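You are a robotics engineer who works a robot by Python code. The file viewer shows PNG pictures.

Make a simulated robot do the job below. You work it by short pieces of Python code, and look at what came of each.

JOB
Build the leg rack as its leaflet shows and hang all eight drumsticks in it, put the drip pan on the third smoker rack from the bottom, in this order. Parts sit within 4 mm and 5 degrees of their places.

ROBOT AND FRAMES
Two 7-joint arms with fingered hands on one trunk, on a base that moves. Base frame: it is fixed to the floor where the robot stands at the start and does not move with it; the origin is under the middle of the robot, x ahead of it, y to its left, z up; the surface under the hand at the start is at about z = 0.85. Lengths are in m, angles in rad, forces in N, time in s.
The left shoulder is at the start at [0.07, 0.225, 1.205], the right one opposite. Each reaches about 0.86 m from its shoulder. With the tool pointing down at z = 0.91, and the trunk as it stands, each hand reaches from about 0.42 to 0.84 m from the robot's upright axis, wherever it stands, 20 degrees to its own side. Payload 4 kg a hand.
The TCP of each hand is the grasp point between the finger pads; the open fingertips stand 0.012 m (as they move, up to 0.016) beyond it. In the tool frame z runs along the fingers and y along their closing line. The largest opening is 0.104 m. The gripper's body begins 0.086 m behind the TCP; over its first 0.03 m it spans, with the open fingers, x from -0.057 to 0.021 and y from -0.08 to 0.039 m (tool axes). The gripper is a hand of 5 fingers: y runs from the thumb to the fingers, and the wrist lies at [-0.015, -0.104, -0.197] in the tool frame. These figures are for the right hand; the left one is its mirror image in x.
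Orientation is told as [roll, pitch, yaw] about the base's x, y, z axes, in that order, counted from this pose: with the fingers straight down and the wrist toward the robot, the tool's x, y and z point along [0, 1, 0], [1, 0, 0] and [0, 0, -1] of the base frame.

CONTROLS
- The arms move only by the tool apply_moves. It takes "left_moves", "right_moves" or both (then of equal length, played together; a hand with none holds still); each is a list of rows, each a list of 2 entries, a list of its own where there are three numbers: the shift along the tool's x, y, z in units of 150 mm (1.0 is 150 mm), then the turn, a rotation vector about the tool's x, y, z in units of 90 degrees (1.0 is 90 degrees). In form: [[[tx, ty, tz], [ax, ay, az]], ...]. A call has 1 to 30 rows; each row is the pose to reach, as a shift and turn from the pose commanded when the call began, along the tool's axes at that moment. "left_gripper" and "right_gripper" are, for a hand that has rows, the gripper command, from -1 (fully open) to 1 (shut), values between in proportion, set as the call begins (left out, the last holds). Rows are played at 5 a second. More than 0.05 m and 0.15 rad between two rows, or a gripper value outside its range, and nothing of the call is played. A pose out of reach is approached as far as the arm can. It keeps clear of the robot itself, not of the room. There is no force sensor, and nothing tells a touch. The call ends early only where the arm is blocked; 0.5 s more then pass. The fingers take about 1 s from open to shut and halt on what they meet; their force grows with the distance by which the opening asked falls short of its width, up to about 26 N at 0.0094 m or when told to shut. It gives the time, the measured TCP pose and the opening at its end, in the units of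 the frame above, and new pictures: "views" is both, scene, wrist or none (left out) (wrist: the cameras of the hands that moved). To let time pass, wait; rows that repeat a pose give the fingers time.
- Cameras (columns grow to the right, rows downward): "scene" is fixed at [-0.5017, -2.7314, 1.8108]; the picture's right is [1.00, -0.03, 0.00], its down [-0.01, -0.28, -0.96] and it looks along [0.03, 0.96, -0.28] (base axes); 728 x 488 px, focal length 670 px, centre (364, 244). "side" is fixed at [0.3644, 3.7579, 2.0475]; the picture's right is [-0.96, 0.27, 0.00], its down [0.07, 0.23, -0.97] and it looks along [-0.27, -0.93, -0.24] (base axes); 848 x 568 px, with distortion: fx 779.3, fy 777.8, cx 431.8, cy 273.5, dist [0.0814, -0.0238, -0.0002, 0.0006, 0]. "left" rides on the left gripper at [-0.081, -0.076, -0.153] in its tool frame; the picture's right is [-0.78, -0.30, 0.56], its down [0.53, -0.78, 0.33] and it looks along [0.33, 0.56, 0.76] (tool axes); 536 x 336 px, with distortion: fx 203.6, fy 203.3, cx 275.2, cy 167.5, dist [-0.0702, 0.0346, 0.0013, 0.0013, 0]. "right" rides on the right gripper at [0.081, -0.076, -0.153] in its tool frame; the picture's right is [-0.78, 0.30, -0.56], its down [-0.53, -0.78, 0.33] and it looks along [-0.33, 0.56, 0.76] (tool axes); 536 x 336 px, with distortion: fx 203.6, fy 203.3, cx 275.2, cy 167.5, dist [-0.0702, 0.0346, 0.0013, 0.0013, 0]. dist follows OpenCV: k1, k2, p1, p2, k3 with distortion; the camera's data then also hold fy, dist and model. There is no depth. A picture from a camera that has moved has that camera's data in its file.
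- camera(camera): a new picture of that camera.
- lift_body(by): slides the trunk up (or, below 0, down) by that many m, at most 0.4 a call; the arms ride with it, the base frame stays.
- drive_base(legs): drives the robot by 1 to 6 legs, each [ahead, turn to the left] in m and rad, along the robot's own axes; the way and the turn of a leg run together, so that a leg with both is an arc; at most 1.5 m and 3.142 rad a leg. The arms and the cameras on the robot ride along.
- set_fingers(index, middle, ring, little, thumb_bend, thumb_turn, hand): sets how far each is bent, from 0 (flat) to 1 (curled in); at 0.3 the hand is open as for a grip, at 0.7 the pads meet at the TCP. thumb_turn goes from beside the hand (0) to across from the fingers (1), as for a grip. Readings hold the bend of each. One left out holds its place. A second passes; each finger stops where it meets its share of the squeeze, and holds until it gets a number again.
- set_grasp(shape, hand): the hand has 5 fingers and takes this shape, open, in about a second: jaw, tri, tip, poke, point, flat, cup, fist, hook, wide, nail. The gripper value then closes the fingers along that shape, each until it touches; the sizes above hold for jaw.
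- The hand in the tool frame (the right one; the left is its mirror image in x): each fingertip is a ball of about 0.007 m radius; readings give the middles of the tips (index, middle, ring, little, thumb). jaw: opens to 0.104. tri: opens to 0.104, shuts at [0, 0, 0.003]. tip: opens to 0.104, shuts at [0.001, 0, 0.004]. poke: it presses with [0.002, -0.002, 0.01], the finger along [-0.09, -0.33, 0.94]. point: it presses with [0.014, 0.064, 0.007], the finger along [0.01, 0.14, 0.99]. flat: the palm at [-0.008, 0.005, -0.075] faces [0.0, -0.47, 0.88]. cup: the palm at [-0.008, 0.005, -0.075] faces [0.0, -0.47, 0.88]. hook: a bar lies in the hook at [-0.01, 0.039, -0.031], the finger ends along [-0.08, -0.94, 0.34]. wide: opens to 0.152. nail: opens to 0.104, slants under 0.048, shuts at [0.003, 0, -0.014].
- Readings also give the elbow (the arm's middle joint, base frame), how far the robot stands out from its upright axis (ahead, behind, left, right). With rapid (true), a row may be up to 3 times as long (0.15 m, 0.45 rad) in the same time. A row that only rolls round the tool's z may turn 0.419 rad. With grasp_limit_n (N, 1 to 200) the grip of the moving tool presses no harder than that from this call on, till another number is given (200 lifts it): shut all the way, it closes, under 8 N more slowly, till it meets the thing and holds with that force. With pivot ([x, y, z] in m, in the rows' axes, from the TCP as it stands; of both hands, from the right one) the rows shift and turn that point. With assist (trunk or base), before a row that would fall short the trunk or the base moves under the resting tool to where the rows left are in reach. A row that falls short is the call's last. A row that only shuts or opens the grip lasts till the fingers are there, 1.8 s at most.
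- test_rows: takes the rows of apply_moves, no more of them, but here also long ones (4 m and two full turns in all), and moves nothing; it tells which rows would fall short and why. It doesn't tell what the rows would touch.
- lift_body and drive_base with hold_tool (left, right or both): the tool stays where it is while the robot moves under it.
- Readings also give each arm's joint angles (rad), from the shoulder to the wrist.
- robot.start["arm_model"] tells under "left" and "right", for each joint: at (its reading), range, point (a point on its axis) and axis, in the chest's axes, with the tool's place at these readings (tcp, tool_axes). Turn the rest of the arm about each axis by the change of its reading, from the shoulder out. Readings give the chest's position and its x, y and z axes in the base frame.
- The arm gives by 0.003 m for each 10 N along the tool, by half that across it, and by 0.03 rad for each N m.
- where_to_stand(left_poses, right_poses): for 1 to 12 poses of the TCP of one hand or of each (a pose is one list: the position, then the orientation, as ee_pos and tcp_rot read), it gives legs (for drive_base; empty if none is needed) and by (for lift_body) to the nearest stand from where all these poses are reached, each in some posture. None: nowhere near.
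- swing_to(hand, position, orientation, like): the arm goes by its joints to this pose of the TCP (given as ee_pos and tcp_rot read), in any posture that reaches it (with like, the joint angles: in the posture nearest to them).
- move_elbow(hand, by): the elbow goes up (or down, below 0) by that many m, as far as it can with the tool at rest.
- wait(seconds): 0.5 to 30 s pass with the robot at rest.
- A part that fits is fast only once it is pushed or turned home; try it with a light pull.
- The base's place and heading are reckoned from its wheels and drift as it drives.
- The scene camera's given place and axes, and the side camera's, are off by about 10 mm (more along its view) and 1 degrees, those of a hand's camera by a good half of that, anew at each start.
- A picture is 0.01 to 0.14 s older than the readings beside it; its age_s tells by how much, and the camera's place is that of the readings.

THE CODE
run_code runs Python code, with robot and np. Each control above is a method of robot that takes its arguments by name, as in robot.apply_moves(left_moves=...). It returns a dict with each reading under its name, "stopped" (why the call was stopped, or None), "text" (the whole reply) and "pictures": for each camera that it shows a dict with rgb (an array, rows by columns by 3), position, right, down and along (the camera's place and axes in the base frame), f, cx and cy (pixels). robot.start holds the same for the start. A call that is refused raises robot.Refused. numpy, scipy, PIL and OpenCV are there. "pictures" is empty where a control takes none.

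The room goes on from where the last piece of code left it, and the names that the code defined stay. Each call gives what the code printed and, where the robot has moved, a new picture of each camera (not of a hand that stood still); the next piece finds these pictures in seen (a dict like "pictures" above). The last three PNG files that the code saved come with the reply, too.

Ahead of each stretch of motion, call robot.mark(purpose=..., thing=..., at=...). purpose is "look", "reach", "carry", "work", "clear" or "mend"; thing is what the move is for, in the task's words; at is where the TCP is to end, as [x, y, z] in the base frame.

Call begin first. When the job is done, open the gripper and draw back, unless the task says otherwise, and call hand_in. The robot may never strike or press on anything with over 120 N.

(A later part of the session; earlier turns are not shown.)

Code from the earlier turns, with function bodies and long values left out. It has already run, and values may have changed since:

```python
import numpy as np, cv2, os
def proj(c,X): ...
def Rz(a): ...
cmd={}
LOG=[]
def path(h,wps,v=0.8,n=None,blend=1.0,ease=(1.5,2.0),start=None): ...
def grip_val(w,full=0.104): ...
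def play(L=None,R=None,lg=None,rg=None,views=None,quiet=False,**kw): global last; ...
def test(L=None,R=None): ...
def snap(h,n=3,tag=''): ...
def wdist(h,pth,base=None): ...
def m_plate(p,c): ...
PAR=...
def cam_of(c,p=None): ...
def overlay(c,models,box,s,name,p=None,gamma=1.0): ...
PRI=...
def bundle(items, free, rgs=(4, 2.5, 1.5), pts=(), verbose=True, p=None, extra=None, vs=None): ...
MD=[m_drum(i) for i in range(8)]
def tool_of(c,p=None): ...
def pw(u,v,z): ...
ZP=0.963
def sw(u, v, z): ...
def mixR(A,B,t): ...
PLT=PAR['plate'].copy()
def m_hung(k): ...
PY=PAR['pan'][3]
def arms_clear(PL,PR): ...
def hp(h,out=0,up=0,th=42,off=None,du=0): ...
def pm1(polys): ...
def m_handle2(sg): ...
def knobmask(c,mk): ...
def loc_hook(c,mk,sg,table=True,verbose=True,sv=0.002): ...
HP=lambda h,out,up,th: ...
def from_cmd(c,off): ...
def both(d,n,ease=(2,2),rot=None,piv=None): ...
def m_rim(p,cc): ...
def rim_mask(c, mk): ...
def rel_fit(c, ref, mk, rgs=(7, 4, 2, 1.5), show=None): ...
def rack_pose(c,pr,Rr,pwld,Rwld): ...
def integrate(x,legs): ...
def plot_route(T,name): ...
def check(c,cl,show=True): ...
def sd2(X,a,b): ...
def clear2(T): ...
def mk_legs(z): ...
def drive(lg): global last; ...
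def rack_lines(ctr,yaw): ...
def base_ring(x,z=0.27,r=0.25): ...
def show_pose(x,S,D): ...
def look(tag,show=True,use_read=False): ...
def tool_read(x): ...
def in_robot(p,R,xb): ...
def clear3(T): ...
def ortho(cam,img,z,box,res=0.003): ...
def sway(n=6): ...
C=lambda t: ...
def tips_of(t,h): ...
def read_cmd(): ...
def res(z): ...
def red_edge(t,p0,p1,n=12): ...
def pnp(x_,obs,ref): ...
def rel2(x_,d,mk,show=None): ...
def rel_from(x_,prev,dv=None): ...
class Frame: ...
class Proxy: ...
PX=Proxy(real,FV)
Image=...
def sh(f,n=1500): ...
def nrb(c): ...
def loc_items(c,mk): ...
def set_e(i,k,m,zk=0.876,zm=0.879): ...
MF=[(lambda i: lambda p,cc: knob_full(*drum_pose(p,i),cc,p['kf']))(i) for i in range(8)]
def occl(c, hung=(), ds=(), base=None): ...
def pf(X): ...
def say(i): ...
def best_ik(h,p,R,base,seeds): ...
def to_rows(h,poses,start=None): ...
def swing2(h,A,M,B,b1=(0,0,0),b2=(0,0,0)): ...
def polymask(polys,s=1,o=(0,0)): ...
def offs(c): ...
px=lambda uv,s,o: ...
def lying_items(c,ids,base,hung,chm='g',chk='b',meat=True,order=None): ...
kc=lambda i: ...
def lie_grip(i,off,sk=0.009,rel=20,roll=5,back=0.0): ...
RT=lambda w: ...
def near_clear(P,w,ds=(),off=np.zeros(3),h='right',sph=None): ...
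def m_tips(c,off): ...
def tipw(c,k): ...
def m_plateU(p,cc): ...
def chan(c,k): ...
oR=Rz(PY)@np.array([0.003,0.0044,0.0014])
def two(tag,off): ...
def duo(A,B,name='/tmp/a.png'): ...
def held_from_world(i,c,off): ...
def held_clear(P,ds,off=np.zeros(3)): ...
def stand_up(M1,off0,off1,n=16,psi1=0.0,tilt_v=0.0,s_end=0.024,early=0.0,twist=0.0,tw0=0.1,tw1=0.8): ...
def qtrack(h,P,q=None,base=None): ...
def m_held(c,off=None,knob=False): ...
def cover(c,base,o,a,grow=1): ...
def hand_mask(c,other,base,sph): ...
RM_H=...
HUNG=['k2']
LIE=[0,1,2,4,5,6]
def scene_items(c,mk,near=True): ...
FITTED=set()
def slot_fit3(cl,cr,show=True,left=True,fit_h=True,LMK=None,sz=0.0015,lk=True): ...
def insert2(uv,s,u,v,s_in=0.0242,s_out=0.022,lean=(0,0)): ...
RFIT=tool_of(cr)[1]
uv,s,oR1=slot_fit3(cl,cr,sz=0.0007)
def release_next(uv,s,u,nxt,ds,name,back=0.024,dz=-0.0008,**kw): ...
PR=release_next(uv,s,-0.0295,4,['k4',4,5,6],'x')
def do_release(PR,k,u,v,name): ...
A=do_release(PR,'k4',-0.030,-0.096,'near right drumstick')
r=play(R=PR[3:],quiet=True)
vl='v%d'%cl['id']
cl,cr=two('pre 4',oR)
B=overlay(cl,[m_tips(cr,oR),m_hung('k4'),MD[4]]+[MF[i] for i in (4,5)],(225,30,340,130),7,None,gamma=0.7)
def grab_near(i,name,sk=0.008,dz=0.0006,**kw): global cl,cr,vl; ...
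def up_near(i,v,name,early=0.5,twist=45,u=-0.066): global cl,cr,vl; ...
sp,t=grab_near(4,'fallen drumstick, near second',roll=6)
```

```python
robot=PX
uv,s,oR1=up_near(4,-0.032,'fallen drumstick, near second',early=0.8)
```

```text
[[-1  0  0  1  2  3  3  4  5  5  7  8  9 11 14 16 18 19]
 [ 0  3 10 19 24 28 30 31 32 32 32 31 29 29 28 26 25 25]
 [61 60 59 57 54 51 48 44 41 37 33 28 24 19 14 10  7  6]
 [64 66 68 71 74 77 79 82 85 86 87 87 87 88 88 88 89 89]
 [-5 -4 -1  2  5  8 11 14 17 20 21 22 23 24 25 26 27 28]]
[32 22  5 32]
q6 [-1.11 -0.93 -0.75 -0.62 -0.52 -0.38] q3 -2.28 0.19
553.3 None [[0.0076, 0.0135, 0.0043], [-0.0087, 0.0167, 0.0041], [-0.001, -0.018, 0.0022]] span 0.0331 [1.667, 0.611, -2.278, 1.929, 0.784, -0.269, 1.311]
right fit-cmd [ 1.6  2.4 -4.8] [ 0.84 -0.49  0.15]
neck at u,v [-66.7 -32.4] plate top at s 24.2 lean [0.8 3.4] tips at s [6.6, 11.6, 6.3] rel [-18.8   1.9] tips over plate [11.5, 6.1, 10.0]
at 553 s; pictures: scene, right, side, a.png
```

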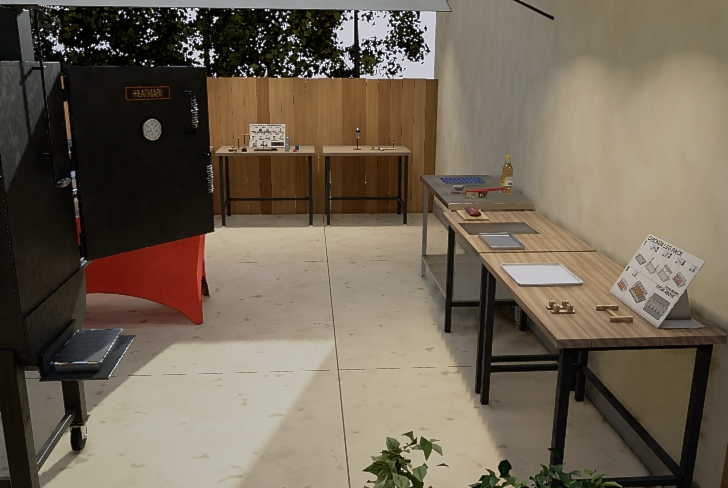

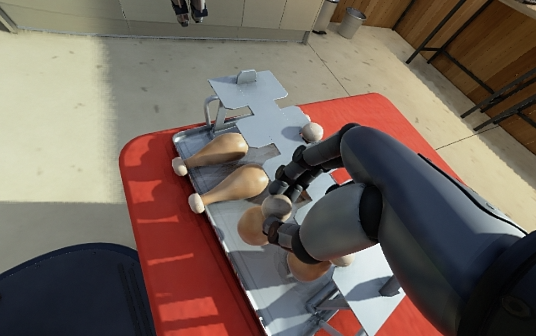

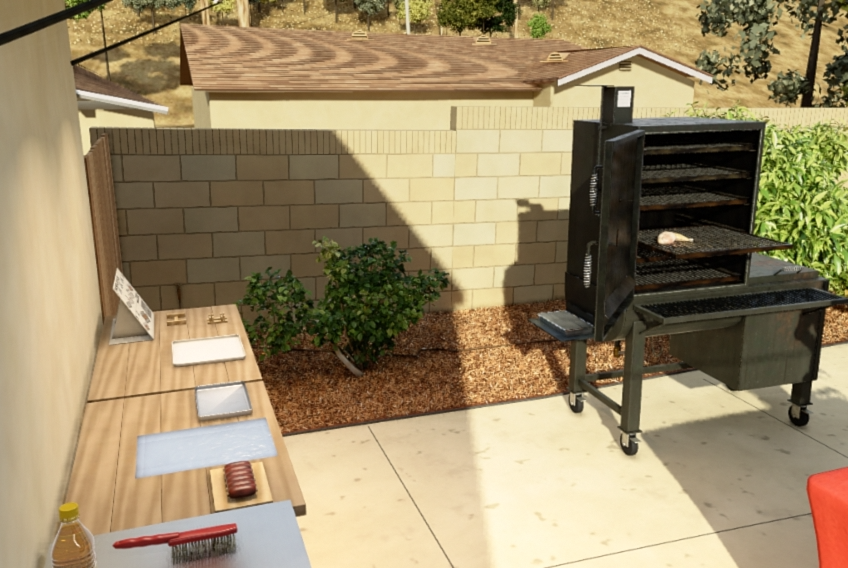

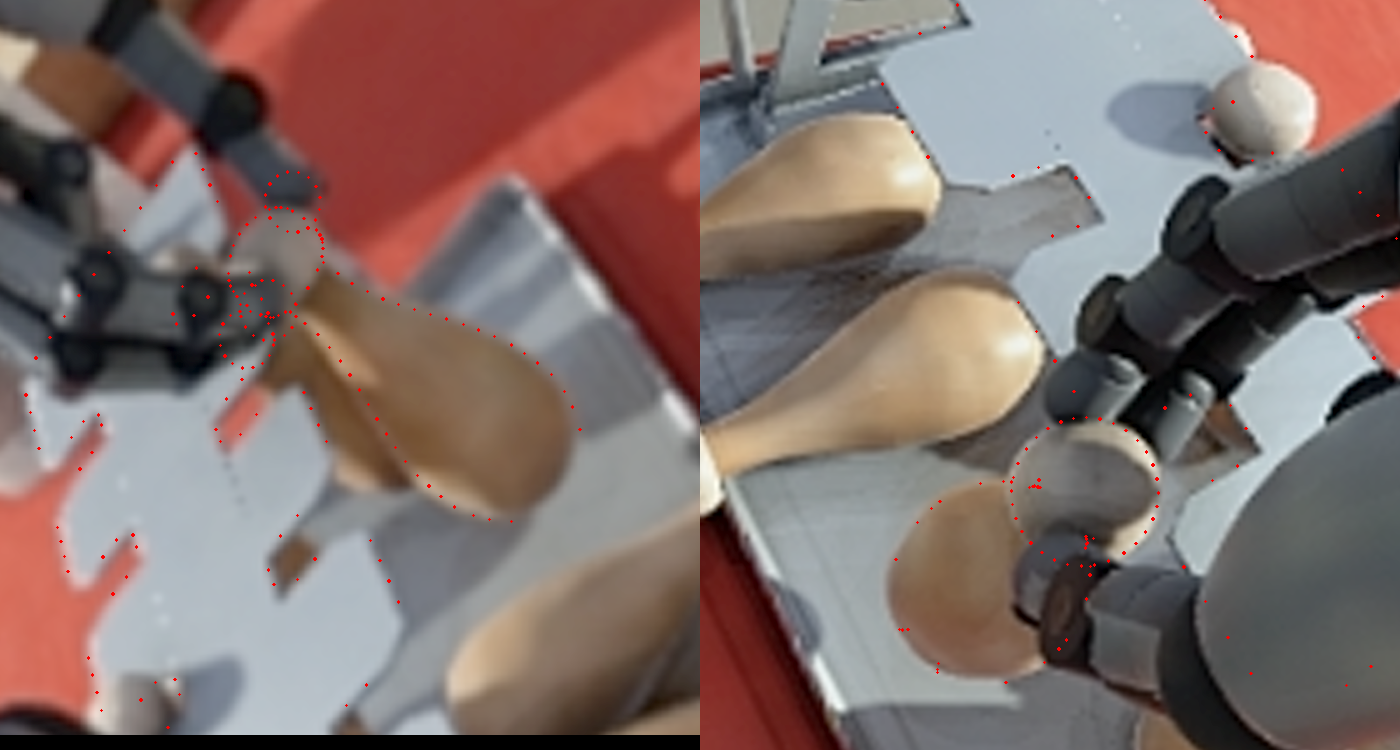

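```python
robot=PX
def put_in(i,k,uv,s,u,v,name,lean=(0,0),s_in=0.0238,s_out=0.021,left=True):
    global cl,cr,vl,RFIT,oR1
    RFIT=tool_of(cr)[1]; PR=insert2(uv,s,u,v,s_in=s_in,s_out=s_out,lean=lean)
    t=test(R=PR); assert 'every row' in t,t
    robot.mark(purpose='carry',thing=name,at=list(map(float,PR[-1][0])))
    r=play(R=PR,quiet=True); t=np.array(r['right_fingertips']); print(r['time_s'],r['stopped'],t[[0,1,4]].tolist(),'span',round((t[0,1]+t[1,1])/2-t[4,1],4))
    vl='v%d'%cl['id']; cl,cr=two('in %d'%i,oR1)
    uv,s,oR1=slot_fit3(cl,cr,fit_h=False,left=False,show=False)
    assert not r['stopped'] and abs(uv[0]-u)<0.003 and abs(uv[1]-v)<0.002,'look first'
    return uv,s
def to_next(PR,i,name,A=None):
    global cl,cr,vl
    t=test(R=PR); assert 'every row' in t,t
    robot.mark(purpose='reach',thing=name,at=list(map(float,PR[-1][0])))
    r=play(R=PR,quiet=True); print(r['time_s'],r['stopped'],r['right_joint angles'])
    vl='v%d'%cl['id']; cl,cr=two('pre %d'%i,oR); u,v=proj(cam_of(cl),kc(i)(PAR))
    B=overlay(cl,[m_tips(cr,oR),MD[i],MF[i]]+[m_hung(k) for k in HUNG],(u-85,v-35,u+30,v+55),7,None,gamma=0.7); duo(A,B,'/tmp/b.png')
    overlay(cr,[m_plateU,m_tips(cr,oR)]+[MF[j] for j in LIE if j>2],(210,110,350,290),5,'/tmp/a.png',gamma=0.7)
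uv,s=put_in(4,'k5',uv,s,-0.029,-0.032,'fallen drumstick, near second')
PAR['k5']=np.array([-0.030,-0.032,0.0]); PR=release_next(uv,s,-0.029,5,['k4','k5',5,6],'x',dz=0)
t=test(R=PR); assert 'every row' in t,t
A=do_release(PR,'k5',-0.030,-0.032,'near second drumstick'); assert abs(PAR['k5'][0]+0.03)<0.005
to_next(PR[3:],5,'fallen drumstick, near third',A)
```

```text
554.6 None [[0.0076, 0.0135, 0.0043], [-0.0087, 0.0167, 0.0041], [-0.001, -0.018, 0.0022]] span 0.0331
right fit-cmd [-0.4  3.3 -4.4] [ 0.64 -0.39 -0.08]
neck at u,v [-31.  -31.1] plate top at s 21.3 lean [-0.   0.2] tips at s [6.6, 11.6, 6.3] rel [-18.8   1.9] tips over plate [7.7, 2.7, 8.0]
16 [[127 142 144 141 135 125 116 106  97  85  72  59  45  28  17  13]
 [112 127 129 126 120 110 101  93  85  74  63  52  41  30  25  24]
 [ 15  30  33  33  30  28  30  37  45  53  61  70  81  92  99 102]
 [ 11  20  21  25  30  38  48  60  67  54  41  31  23  17  14  13]] maxdq 0.22 [ 1.01  0.12 -2.55  1.75 -0.81 -1.5   0.94] w 0.32
k5 [-29.8 -31.    0. ]
559.3 None [0.787, 0.344, -2.21, 1.749, -1.028, -1.239, 0.733]
at 559 s; pictures: scene, right, side, b.png, a.png
```

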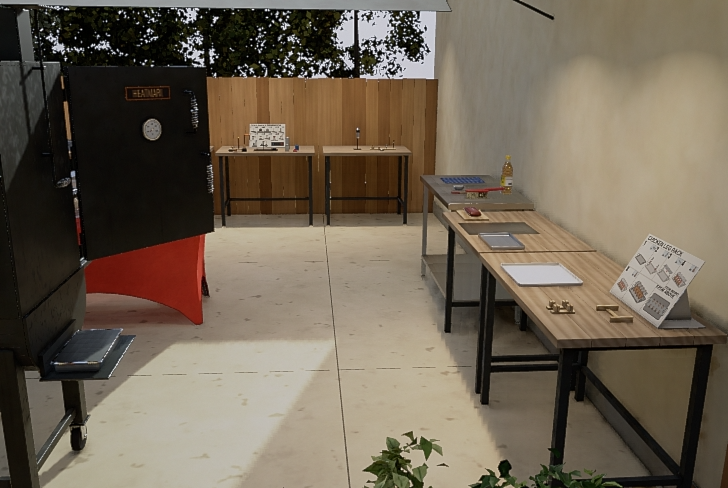

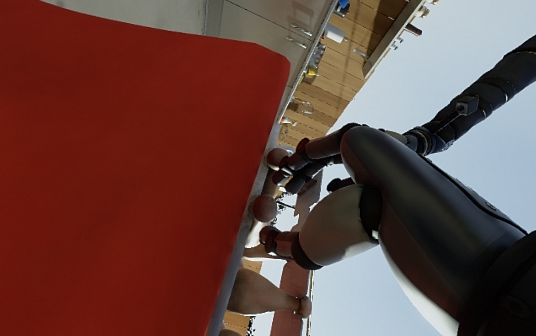

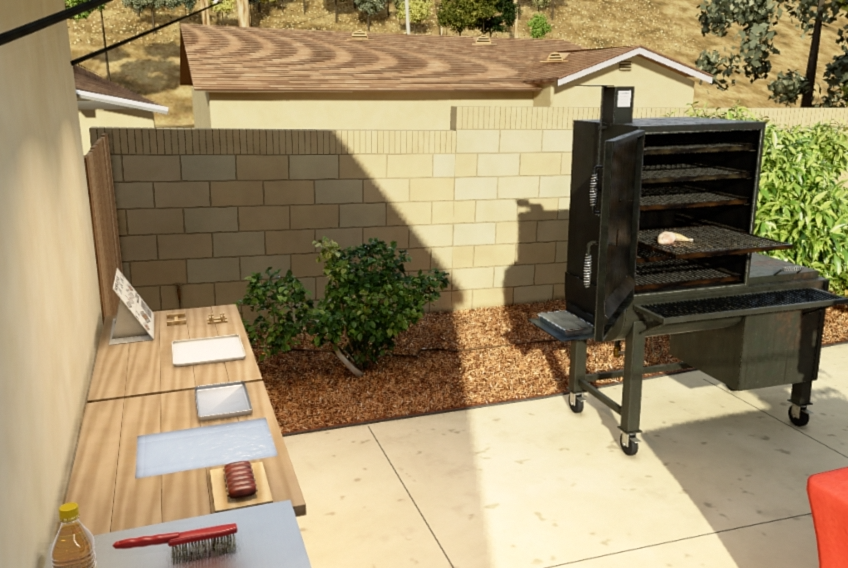

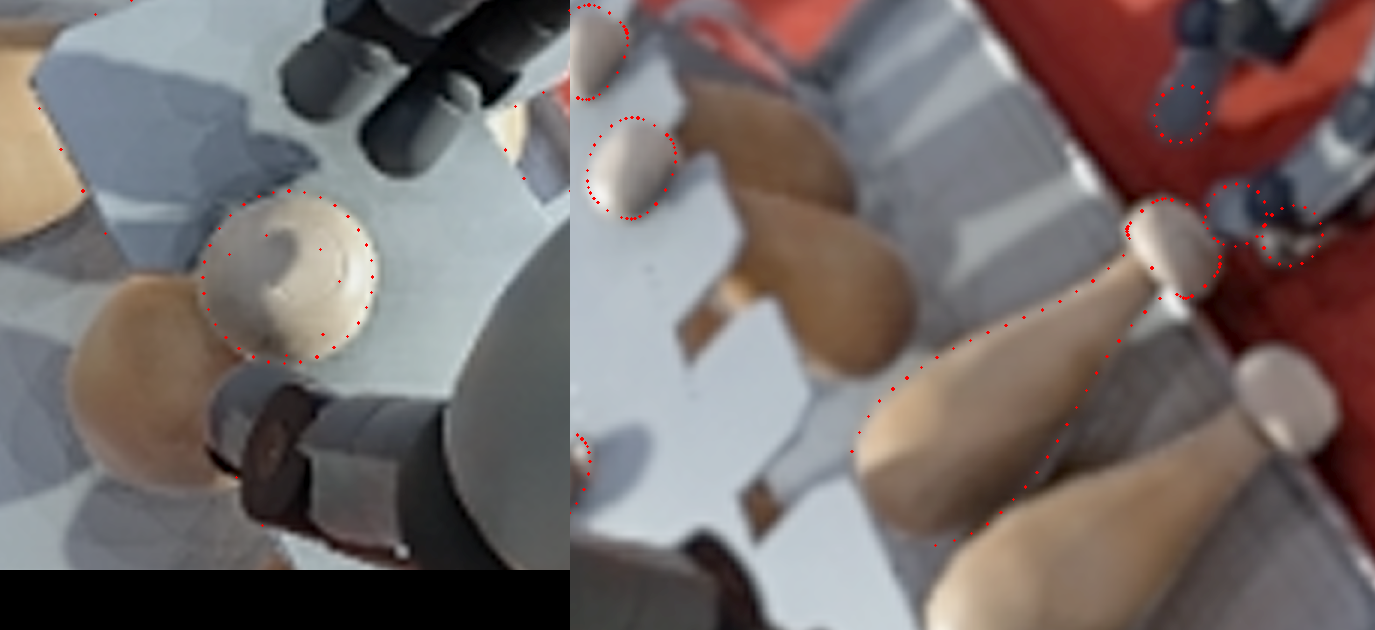

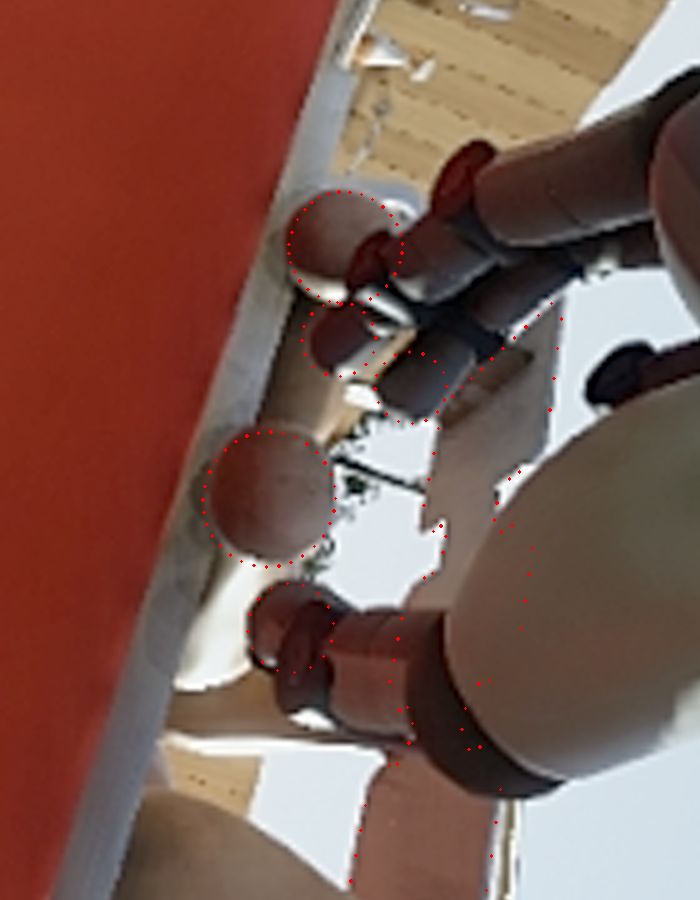

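```python
robot=PX
oR=oR+Rz(PY)@np.array([-0.0003,-0.0004,-0.0002])
sp,t=grab_near(5,'fallen drumstick, near third',roll=6,sk=0.0085)
assert 0.0328<sp<0.0385 and abs(t[0,1]-t[1,1])<0.004
uv,s,oR1=up_near(5,0.032,'fallen drumstick, near third',early=0.2)
```

```text
[10  0 85 11]
562.1 [[0.009, 0.0141, 0.0041], [-0.0083, 0.0151, 0.0037], [0.0006, -0.0217, 0.0021]] span 0.0363
tips at s 8.4 axis there [0.6 0.9 3.8] by tips 0.3 -2.4
[[-2 -2 -1  0  1  1  2  3  4  5  6  7  9 11 13 16 18 19]
 [ 0  3 10 19 24 27 30 31 32 32 32 31 29 28 27 26 25 25]
 [62 62 60 58 55 52 48 45 41 37 33 29 24 19 14 10  7  6]
 [85 85 85 85 85 86 86 86 86 86 87 87 87 88 88 88 88 88]
 [15 16 18 20 20 20 20 21 21 22 22 23 24 25 26 27 28 28]]
[32 21  4 29]
q6 [-1.18 -1.03 -0.87 -0.74 -0.66 -0.55] q3 -2.19 0.19
566.1 None [[0.009, 0.0141, 0.0041], [-0.0083, 0.0151, 0.0037], [-0.0004, -0.0202, 0.0035]] span 0.0348 [1.447, 0.517, -1.995, 1.854, 0.871, -0.483, 1.169]
right fit-cmd [ 1.6  4.1 -4.2] [ 0.39 -0.31 -0.12]
neck at u,v [-65.5  34.1] plate top at s 25.9 lean [0.9 1.2] tips at s [7.5, 12.9, 9.5] rel [-20.5   1. ] tips over plate [11.9, 6.3, 8.9]
at 566 s; pictures: scene, right, side, b.png, a.png
```

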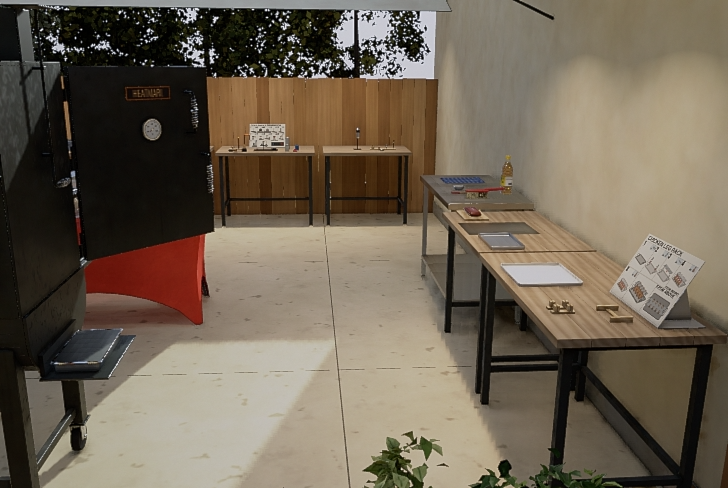

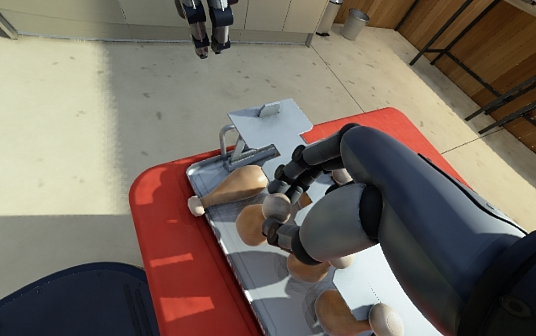

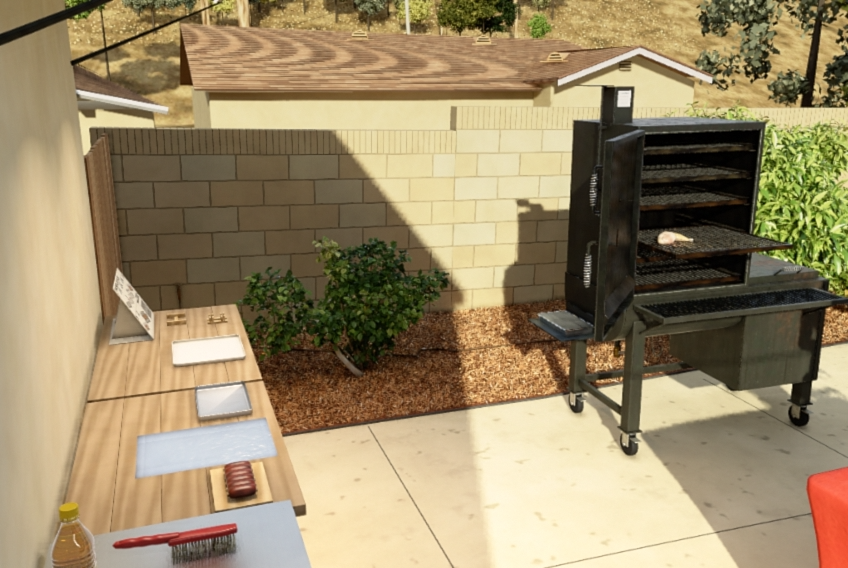

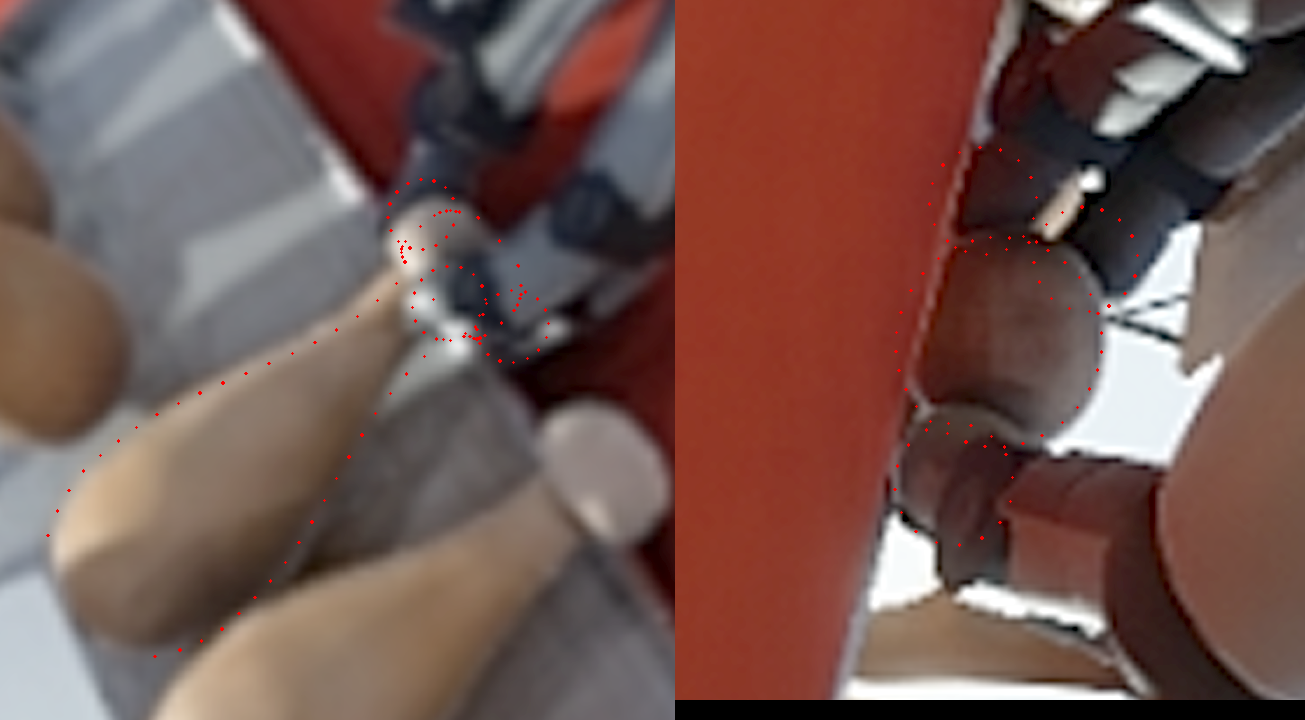

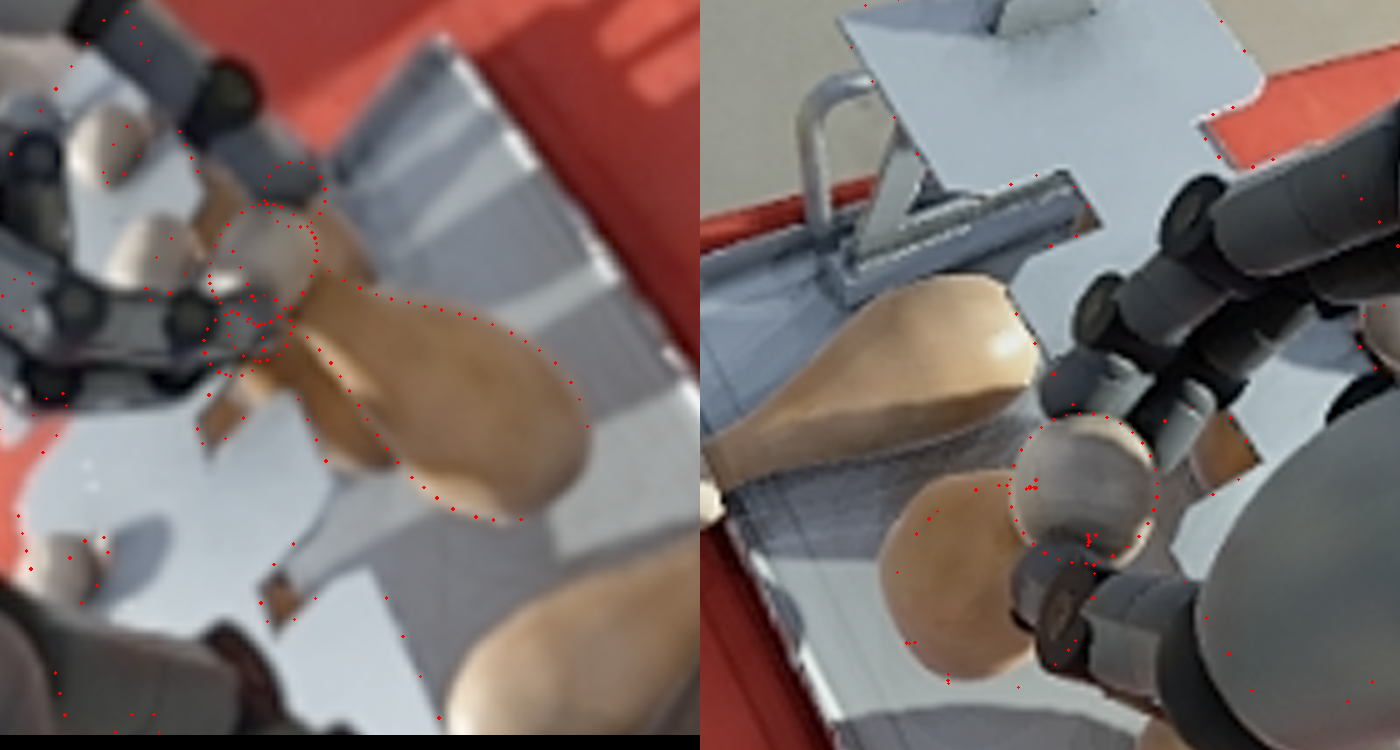

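```python
robot=PX
def relean(cl,cr):
    kn=np.zeros((336,536),np.uint8); cv2.fillConvexPoly(kn,cv2.convexHull(proj(cam_of(cr),m_held(cr,knob=True)(PAR,cam_of(cr))[0]).round().astype(np.int32)),1); kn=cv2.dilate(kn,np.ones((5,5),np.uint8))==0
    PRI['hD']=(PAR['hD'].copy(),np.array([0.0005,0.0005,0.0003,0.1,0.1]))
    bundle([(cr,m_held(cr),'rb','in',4,0.8,RM_H&kn),(cr,m_held(cr,knob=True),'r','in',3,0.7,RM_H|~kn)],['hD'],rgs=(6,3),verbose=False)
relean(cl,cr)
uv,s,oR1=slot_fit3(cl,cr)
PRI['k2']=(PAR['k2'].copy(),np.array([0.01,0.01,0.0001]))
vs_=[LOG[187],LOG[189]]+[c for c in LOG if c.get('tag')=='up 4' and c['h']=='right']+[c for c in LOG if c.get('tag')=='up 3' and c['h']=='right']
bundle([(c,m_hung('k2'),'kn','any',2,0.8,np.ones((336,536),bool)) for c in vs_]+[(c,m_hung('k2'),'r','any',3,0.8,np.ones((336,536),bool)) for c in vs_],['k2'],rgs=(7,4,2))
I=Image.new('RGB',(1400,350))
for j,c in enumerate(vs_):
    u,v=proj(cam_of(c),sw(PAR['k2'][0],PAR['k2'][1],ZP+0.007)); I.paste(overlay(c,[m_plate,m_hung('k2')],(u-35,v-35,u+35,v+35),5,None),(350*j,0))
I.save('/tmp/b.png')
```

```text
right fit-cmd [ 1.5  4.5 -4.1] [ 0.25 -0.36 -0.17]
neck at u,v [-66.1  35.7] plate top at s 26.2 lean [-0.7  5.1] tips at s [8.5, 12.8, 9.2] rel [-15.9   2.3] tips over plate [11.9, 6.4, 9.0]
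{187: (57, 0.61), 189: (53, 0.9), 207: (54, 0.65), 198: (58, 0.56)} []
k2 [ 0.0359  0.0334 -0.0003] sd [0.1 0.1 0.1]
at 566 s; pictures: a.png, b.png
```

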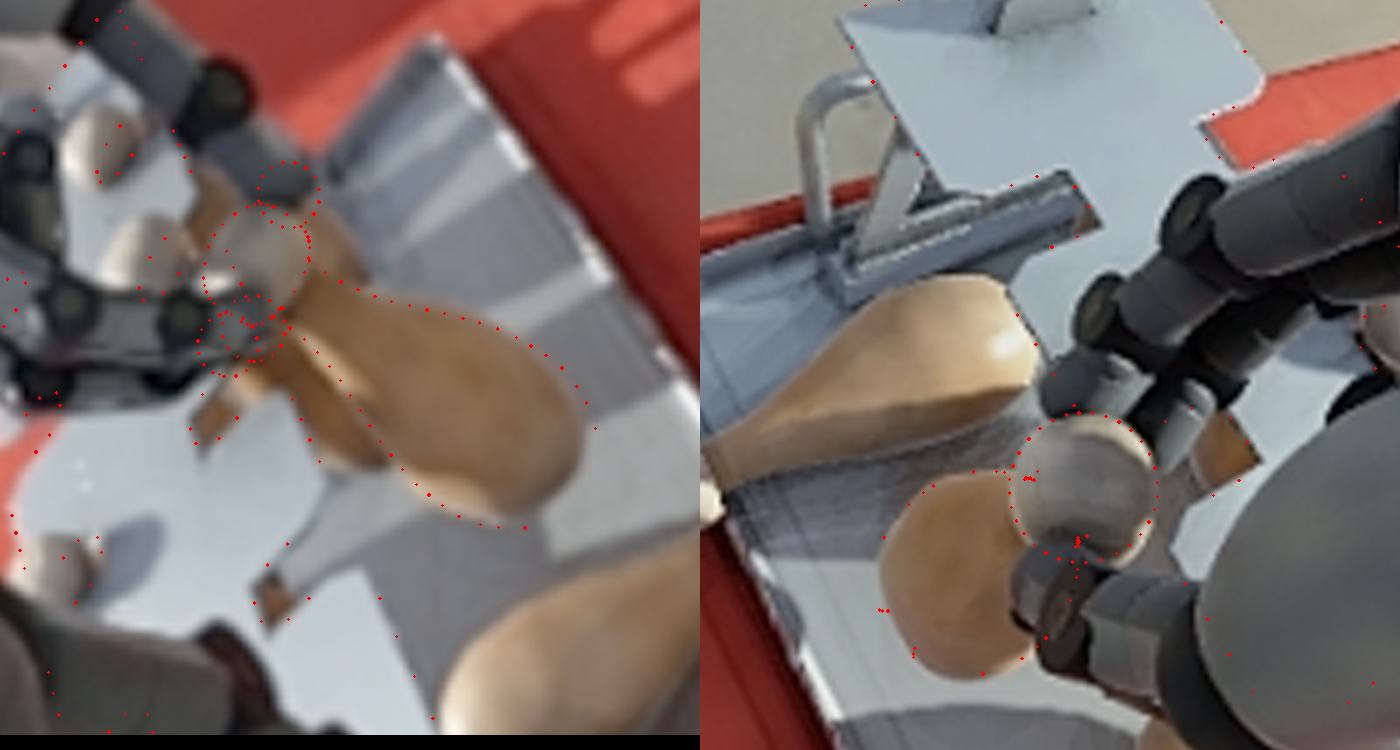

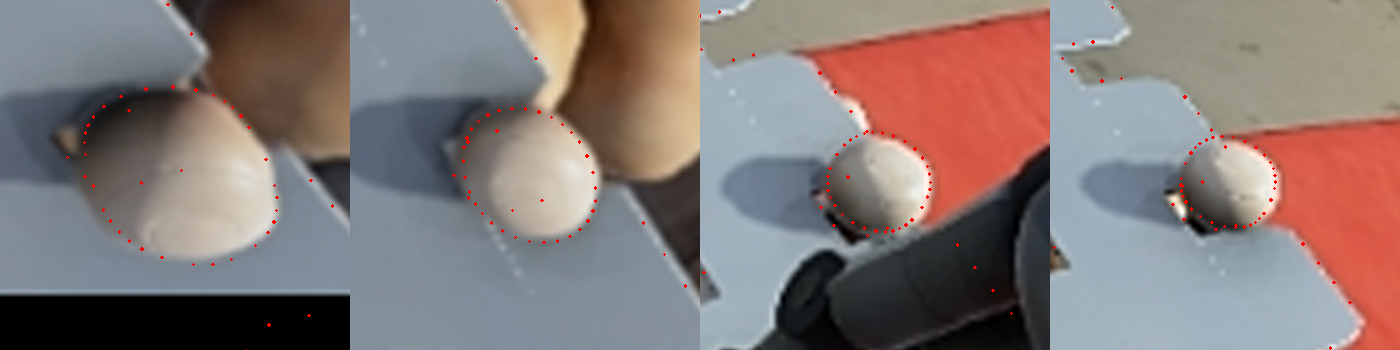

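```python
robot=PX
FITTED|={'k2'}
uv=np.array([-0.0658,0.035]); s=0.026
uv,s=put_in(5,'k6',uv,s,-0.0282,0.0316,'fallen drumstick, near third',lean=(0,1.2),s_in=0.0245,s_out=0.022)
PAR['k6']=np.array([-0.030,0.032,0.0]); PR=release_next(uv,s,-0.029,6,['k4','k5','k6',6],'x',dz=0)
print('arms',arms_clear([cmd['left']],PR).min())
t=test(R=PR); assert 'every row' in t,t
A=do_release(PR,'k6',-0.030,0.032,'near third drumstick'); assert abs(PAR['k6'][0]+0.03)<0.005
to_next(PR[3:],6,'fallen drumstick, near left',A)
```

```text
567.5 None [[0.009, 0.0141, 0.0041], [-0.0083, 0.0151, 0.0037], [-0.0004, -0.0202, 0.0035]] span 0.0348
right fit-cmd [-0.1  4.4 -2.8] [ 0.13 -0.35 -0.17]
neck at u,v [-30.1  32.1] plate top at s 23.4 lean [-0.1  1.5] tips at s [8.5, 12.8, 9.2] rel [-15.9   2.3] tips over plate [8.3, 3.7, 7.0]
15 [[127 142 144 141 132 122 112 102  90  76  62  48  31  19  16]
 [112 127 129 126 117 107  98  89  79  67  54  43  31  25  24]
 [ 15  31  33  34  30  29  33  42  50  58  68  76  78  78  79]
 [ 11  20  22  26  32  41  53  67  59  44  32  24  18  15  13]] maxdq 0.23 [ 1.03 -0.09 -2.55  1.65 -0.61 -1.52  0.96] w 0.35
arms 72.0
k6 [-30.6  33.    0. ]
572.4 None [0.817, 0.129, -2.234, 1.649, -0.852, -1.309, 0.716]
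at 572 s; pictures: scene, right, side, b.png, a.png
```

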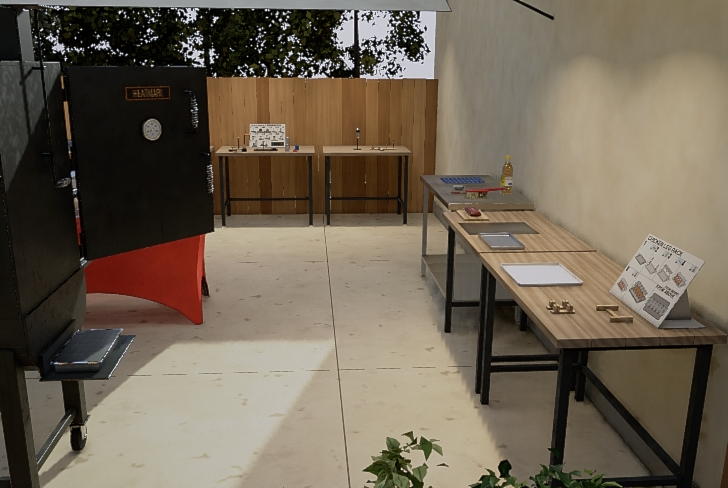

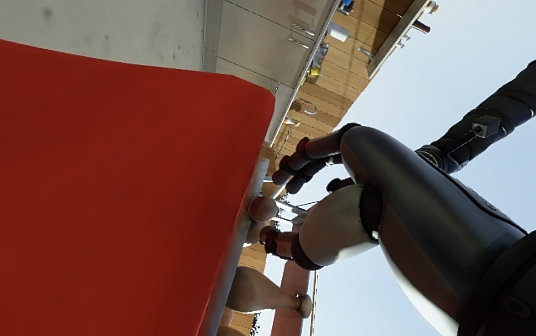

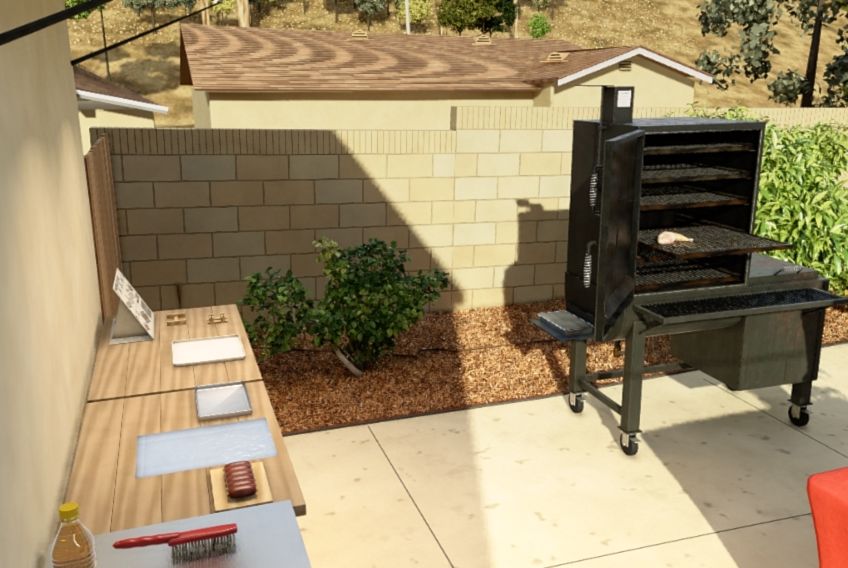

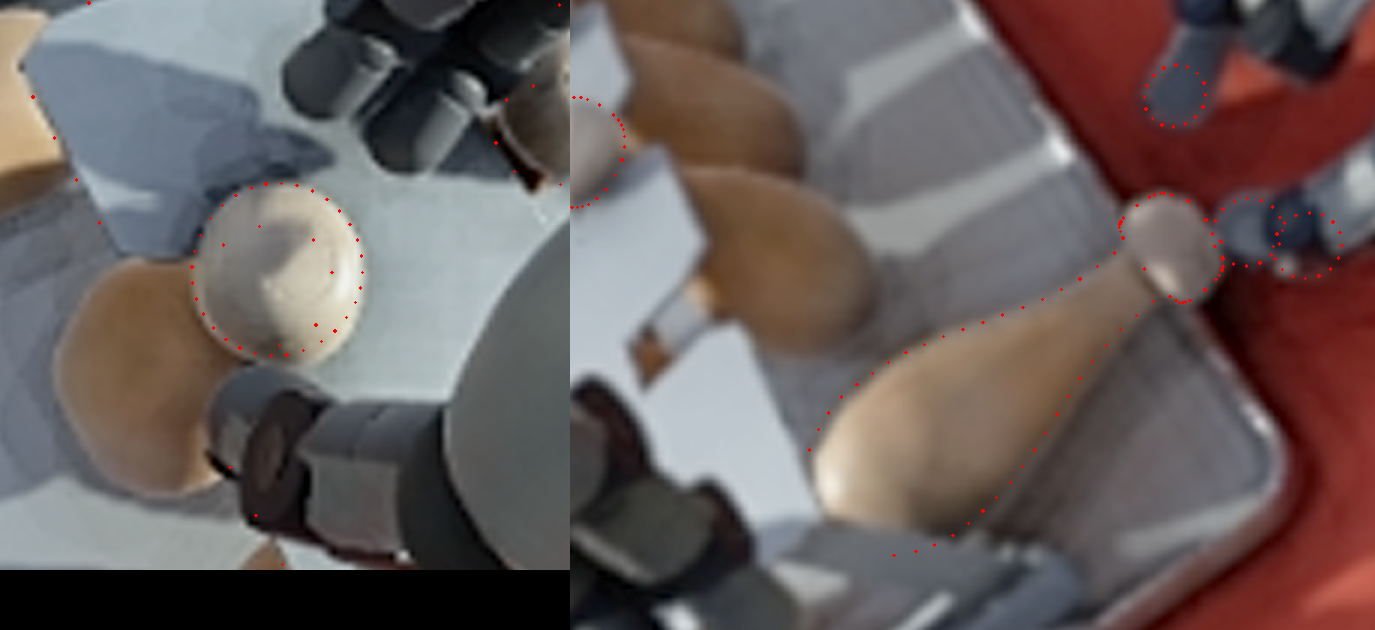

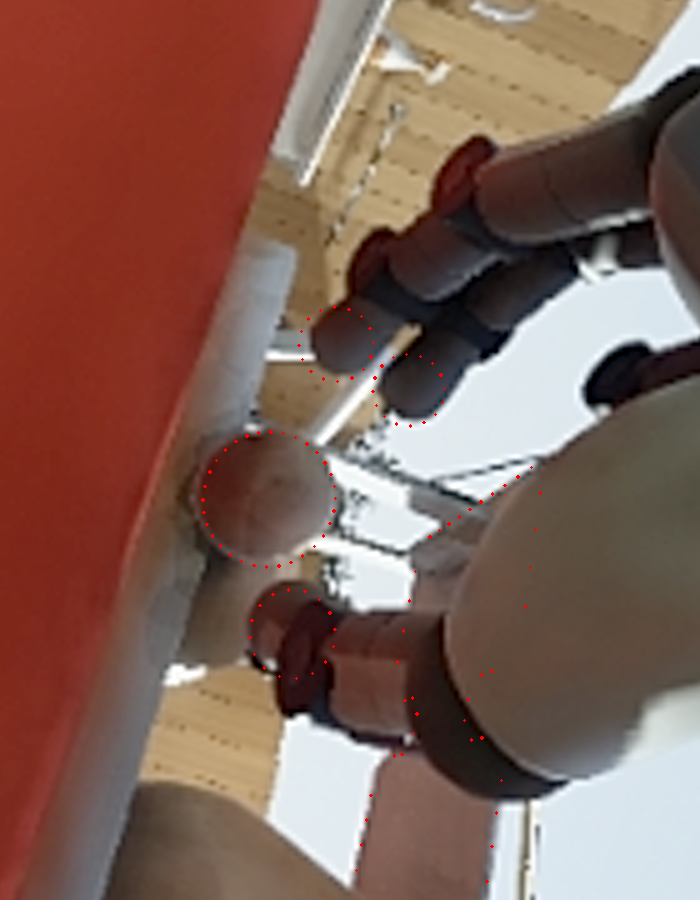

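```python
robot=PX
set_e(6,(-0.1134,0.1021),(-0.0324,0.0996),0.8747,0.8778); say(6)
# check the room to the waiting left hand first
g=lie_grip(6,oR,roll=6); keep=dict(cmd); hd=PAR['hD'].copy(); cmd['right']=g; PAR['hD']=np.array([0.003,0,-0.004,-0.36,0.0]); P=stand_up((-0.066,0.096),oR,oR1,n=18,twist=45,tw0=0.15,tw1=0.9); P2=P+[(P[-1][0]+Rz(PY)@[0.037,0,0],P[-1][1])]; cmd.update(keep); PAR['hD']=hd
ac=arms_clear([cmd['left']],P2); print(ac); assert ac.min()>20
sp,t=grab_near(6,'fallen drumstick, near left',roll=6,sk=0.0085)
assert 0.0328<sp<0.0385 and abs(t[0,1]-t[1,1])<0.004
uv,s,oR1=up_near(6,0.095,'fallen drumstick, near left',early=0.2)
```

```text
e6 knob [-0.1134  0.1021  0.8747] s88 [-0.0325  0.0996  0.8778] dir -1.8 inc 2.2
[125. 119. 109.  99.  92.  86.  80.  70.  60.  52.  47.  43.  43.  45.  50.  54.  56.  57.  75.]
[ 10  -1  56 121]
575.4 [[0.008, 0.0177, 0.0044], [-0.0084, 0.0158, 0.0052], [0.0004, -0.0193, 0.0034]] span 0.036
tips at s 8.4 axis there [0.6 0.9 3.8] by tips -0.2 -0.1
[[-1  0  0  1  2  2  3  4  4  5  6  7  9 10 13 15 17 18]
 [ 1  3 11 20 25 28 30 32 32 32 32 31 29 28 27 26 25 25]
 [61 60 59 56 54 51 48 44 41 37 33 29 24 19 14 10  8  7]
 [21 21 21 21 22 22 22 23 23 23 24 24 25 25 26 27 28 28]
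 [20 20 20 20 20 19 20 20 20 21 21 22 23 23 24 26 26 27]]
[34 22  4 32]
q6 [-1.18 -1.06 -0.92 -0.82 -0.78 -0.75] q3 -2.12 0.17
579.4 None [[0.0093, 0.0162, 0.0047], [-0.0094, 0.0155, 0.0027], [-0.0009, -0.0181, 0.0023]] span 0.034 [1.131, 0.408, -1.595, 1.775, 0.864, -0.775, 0.951]
right fit-cmd [ 1.7  4.6 -1.4] [ 0.14 -0.07 -0.25]
neck at u,v [-66.9  97.5] plate top at s 28.0 lean [1.9 1.6] tips at s [9.1, 13.6, 8.9] rel [-20.9   2.5] tips over plate [12.6, 8.1, 11.3]
at 579 s; pictures: scene, right, side, b.png, a.png
```

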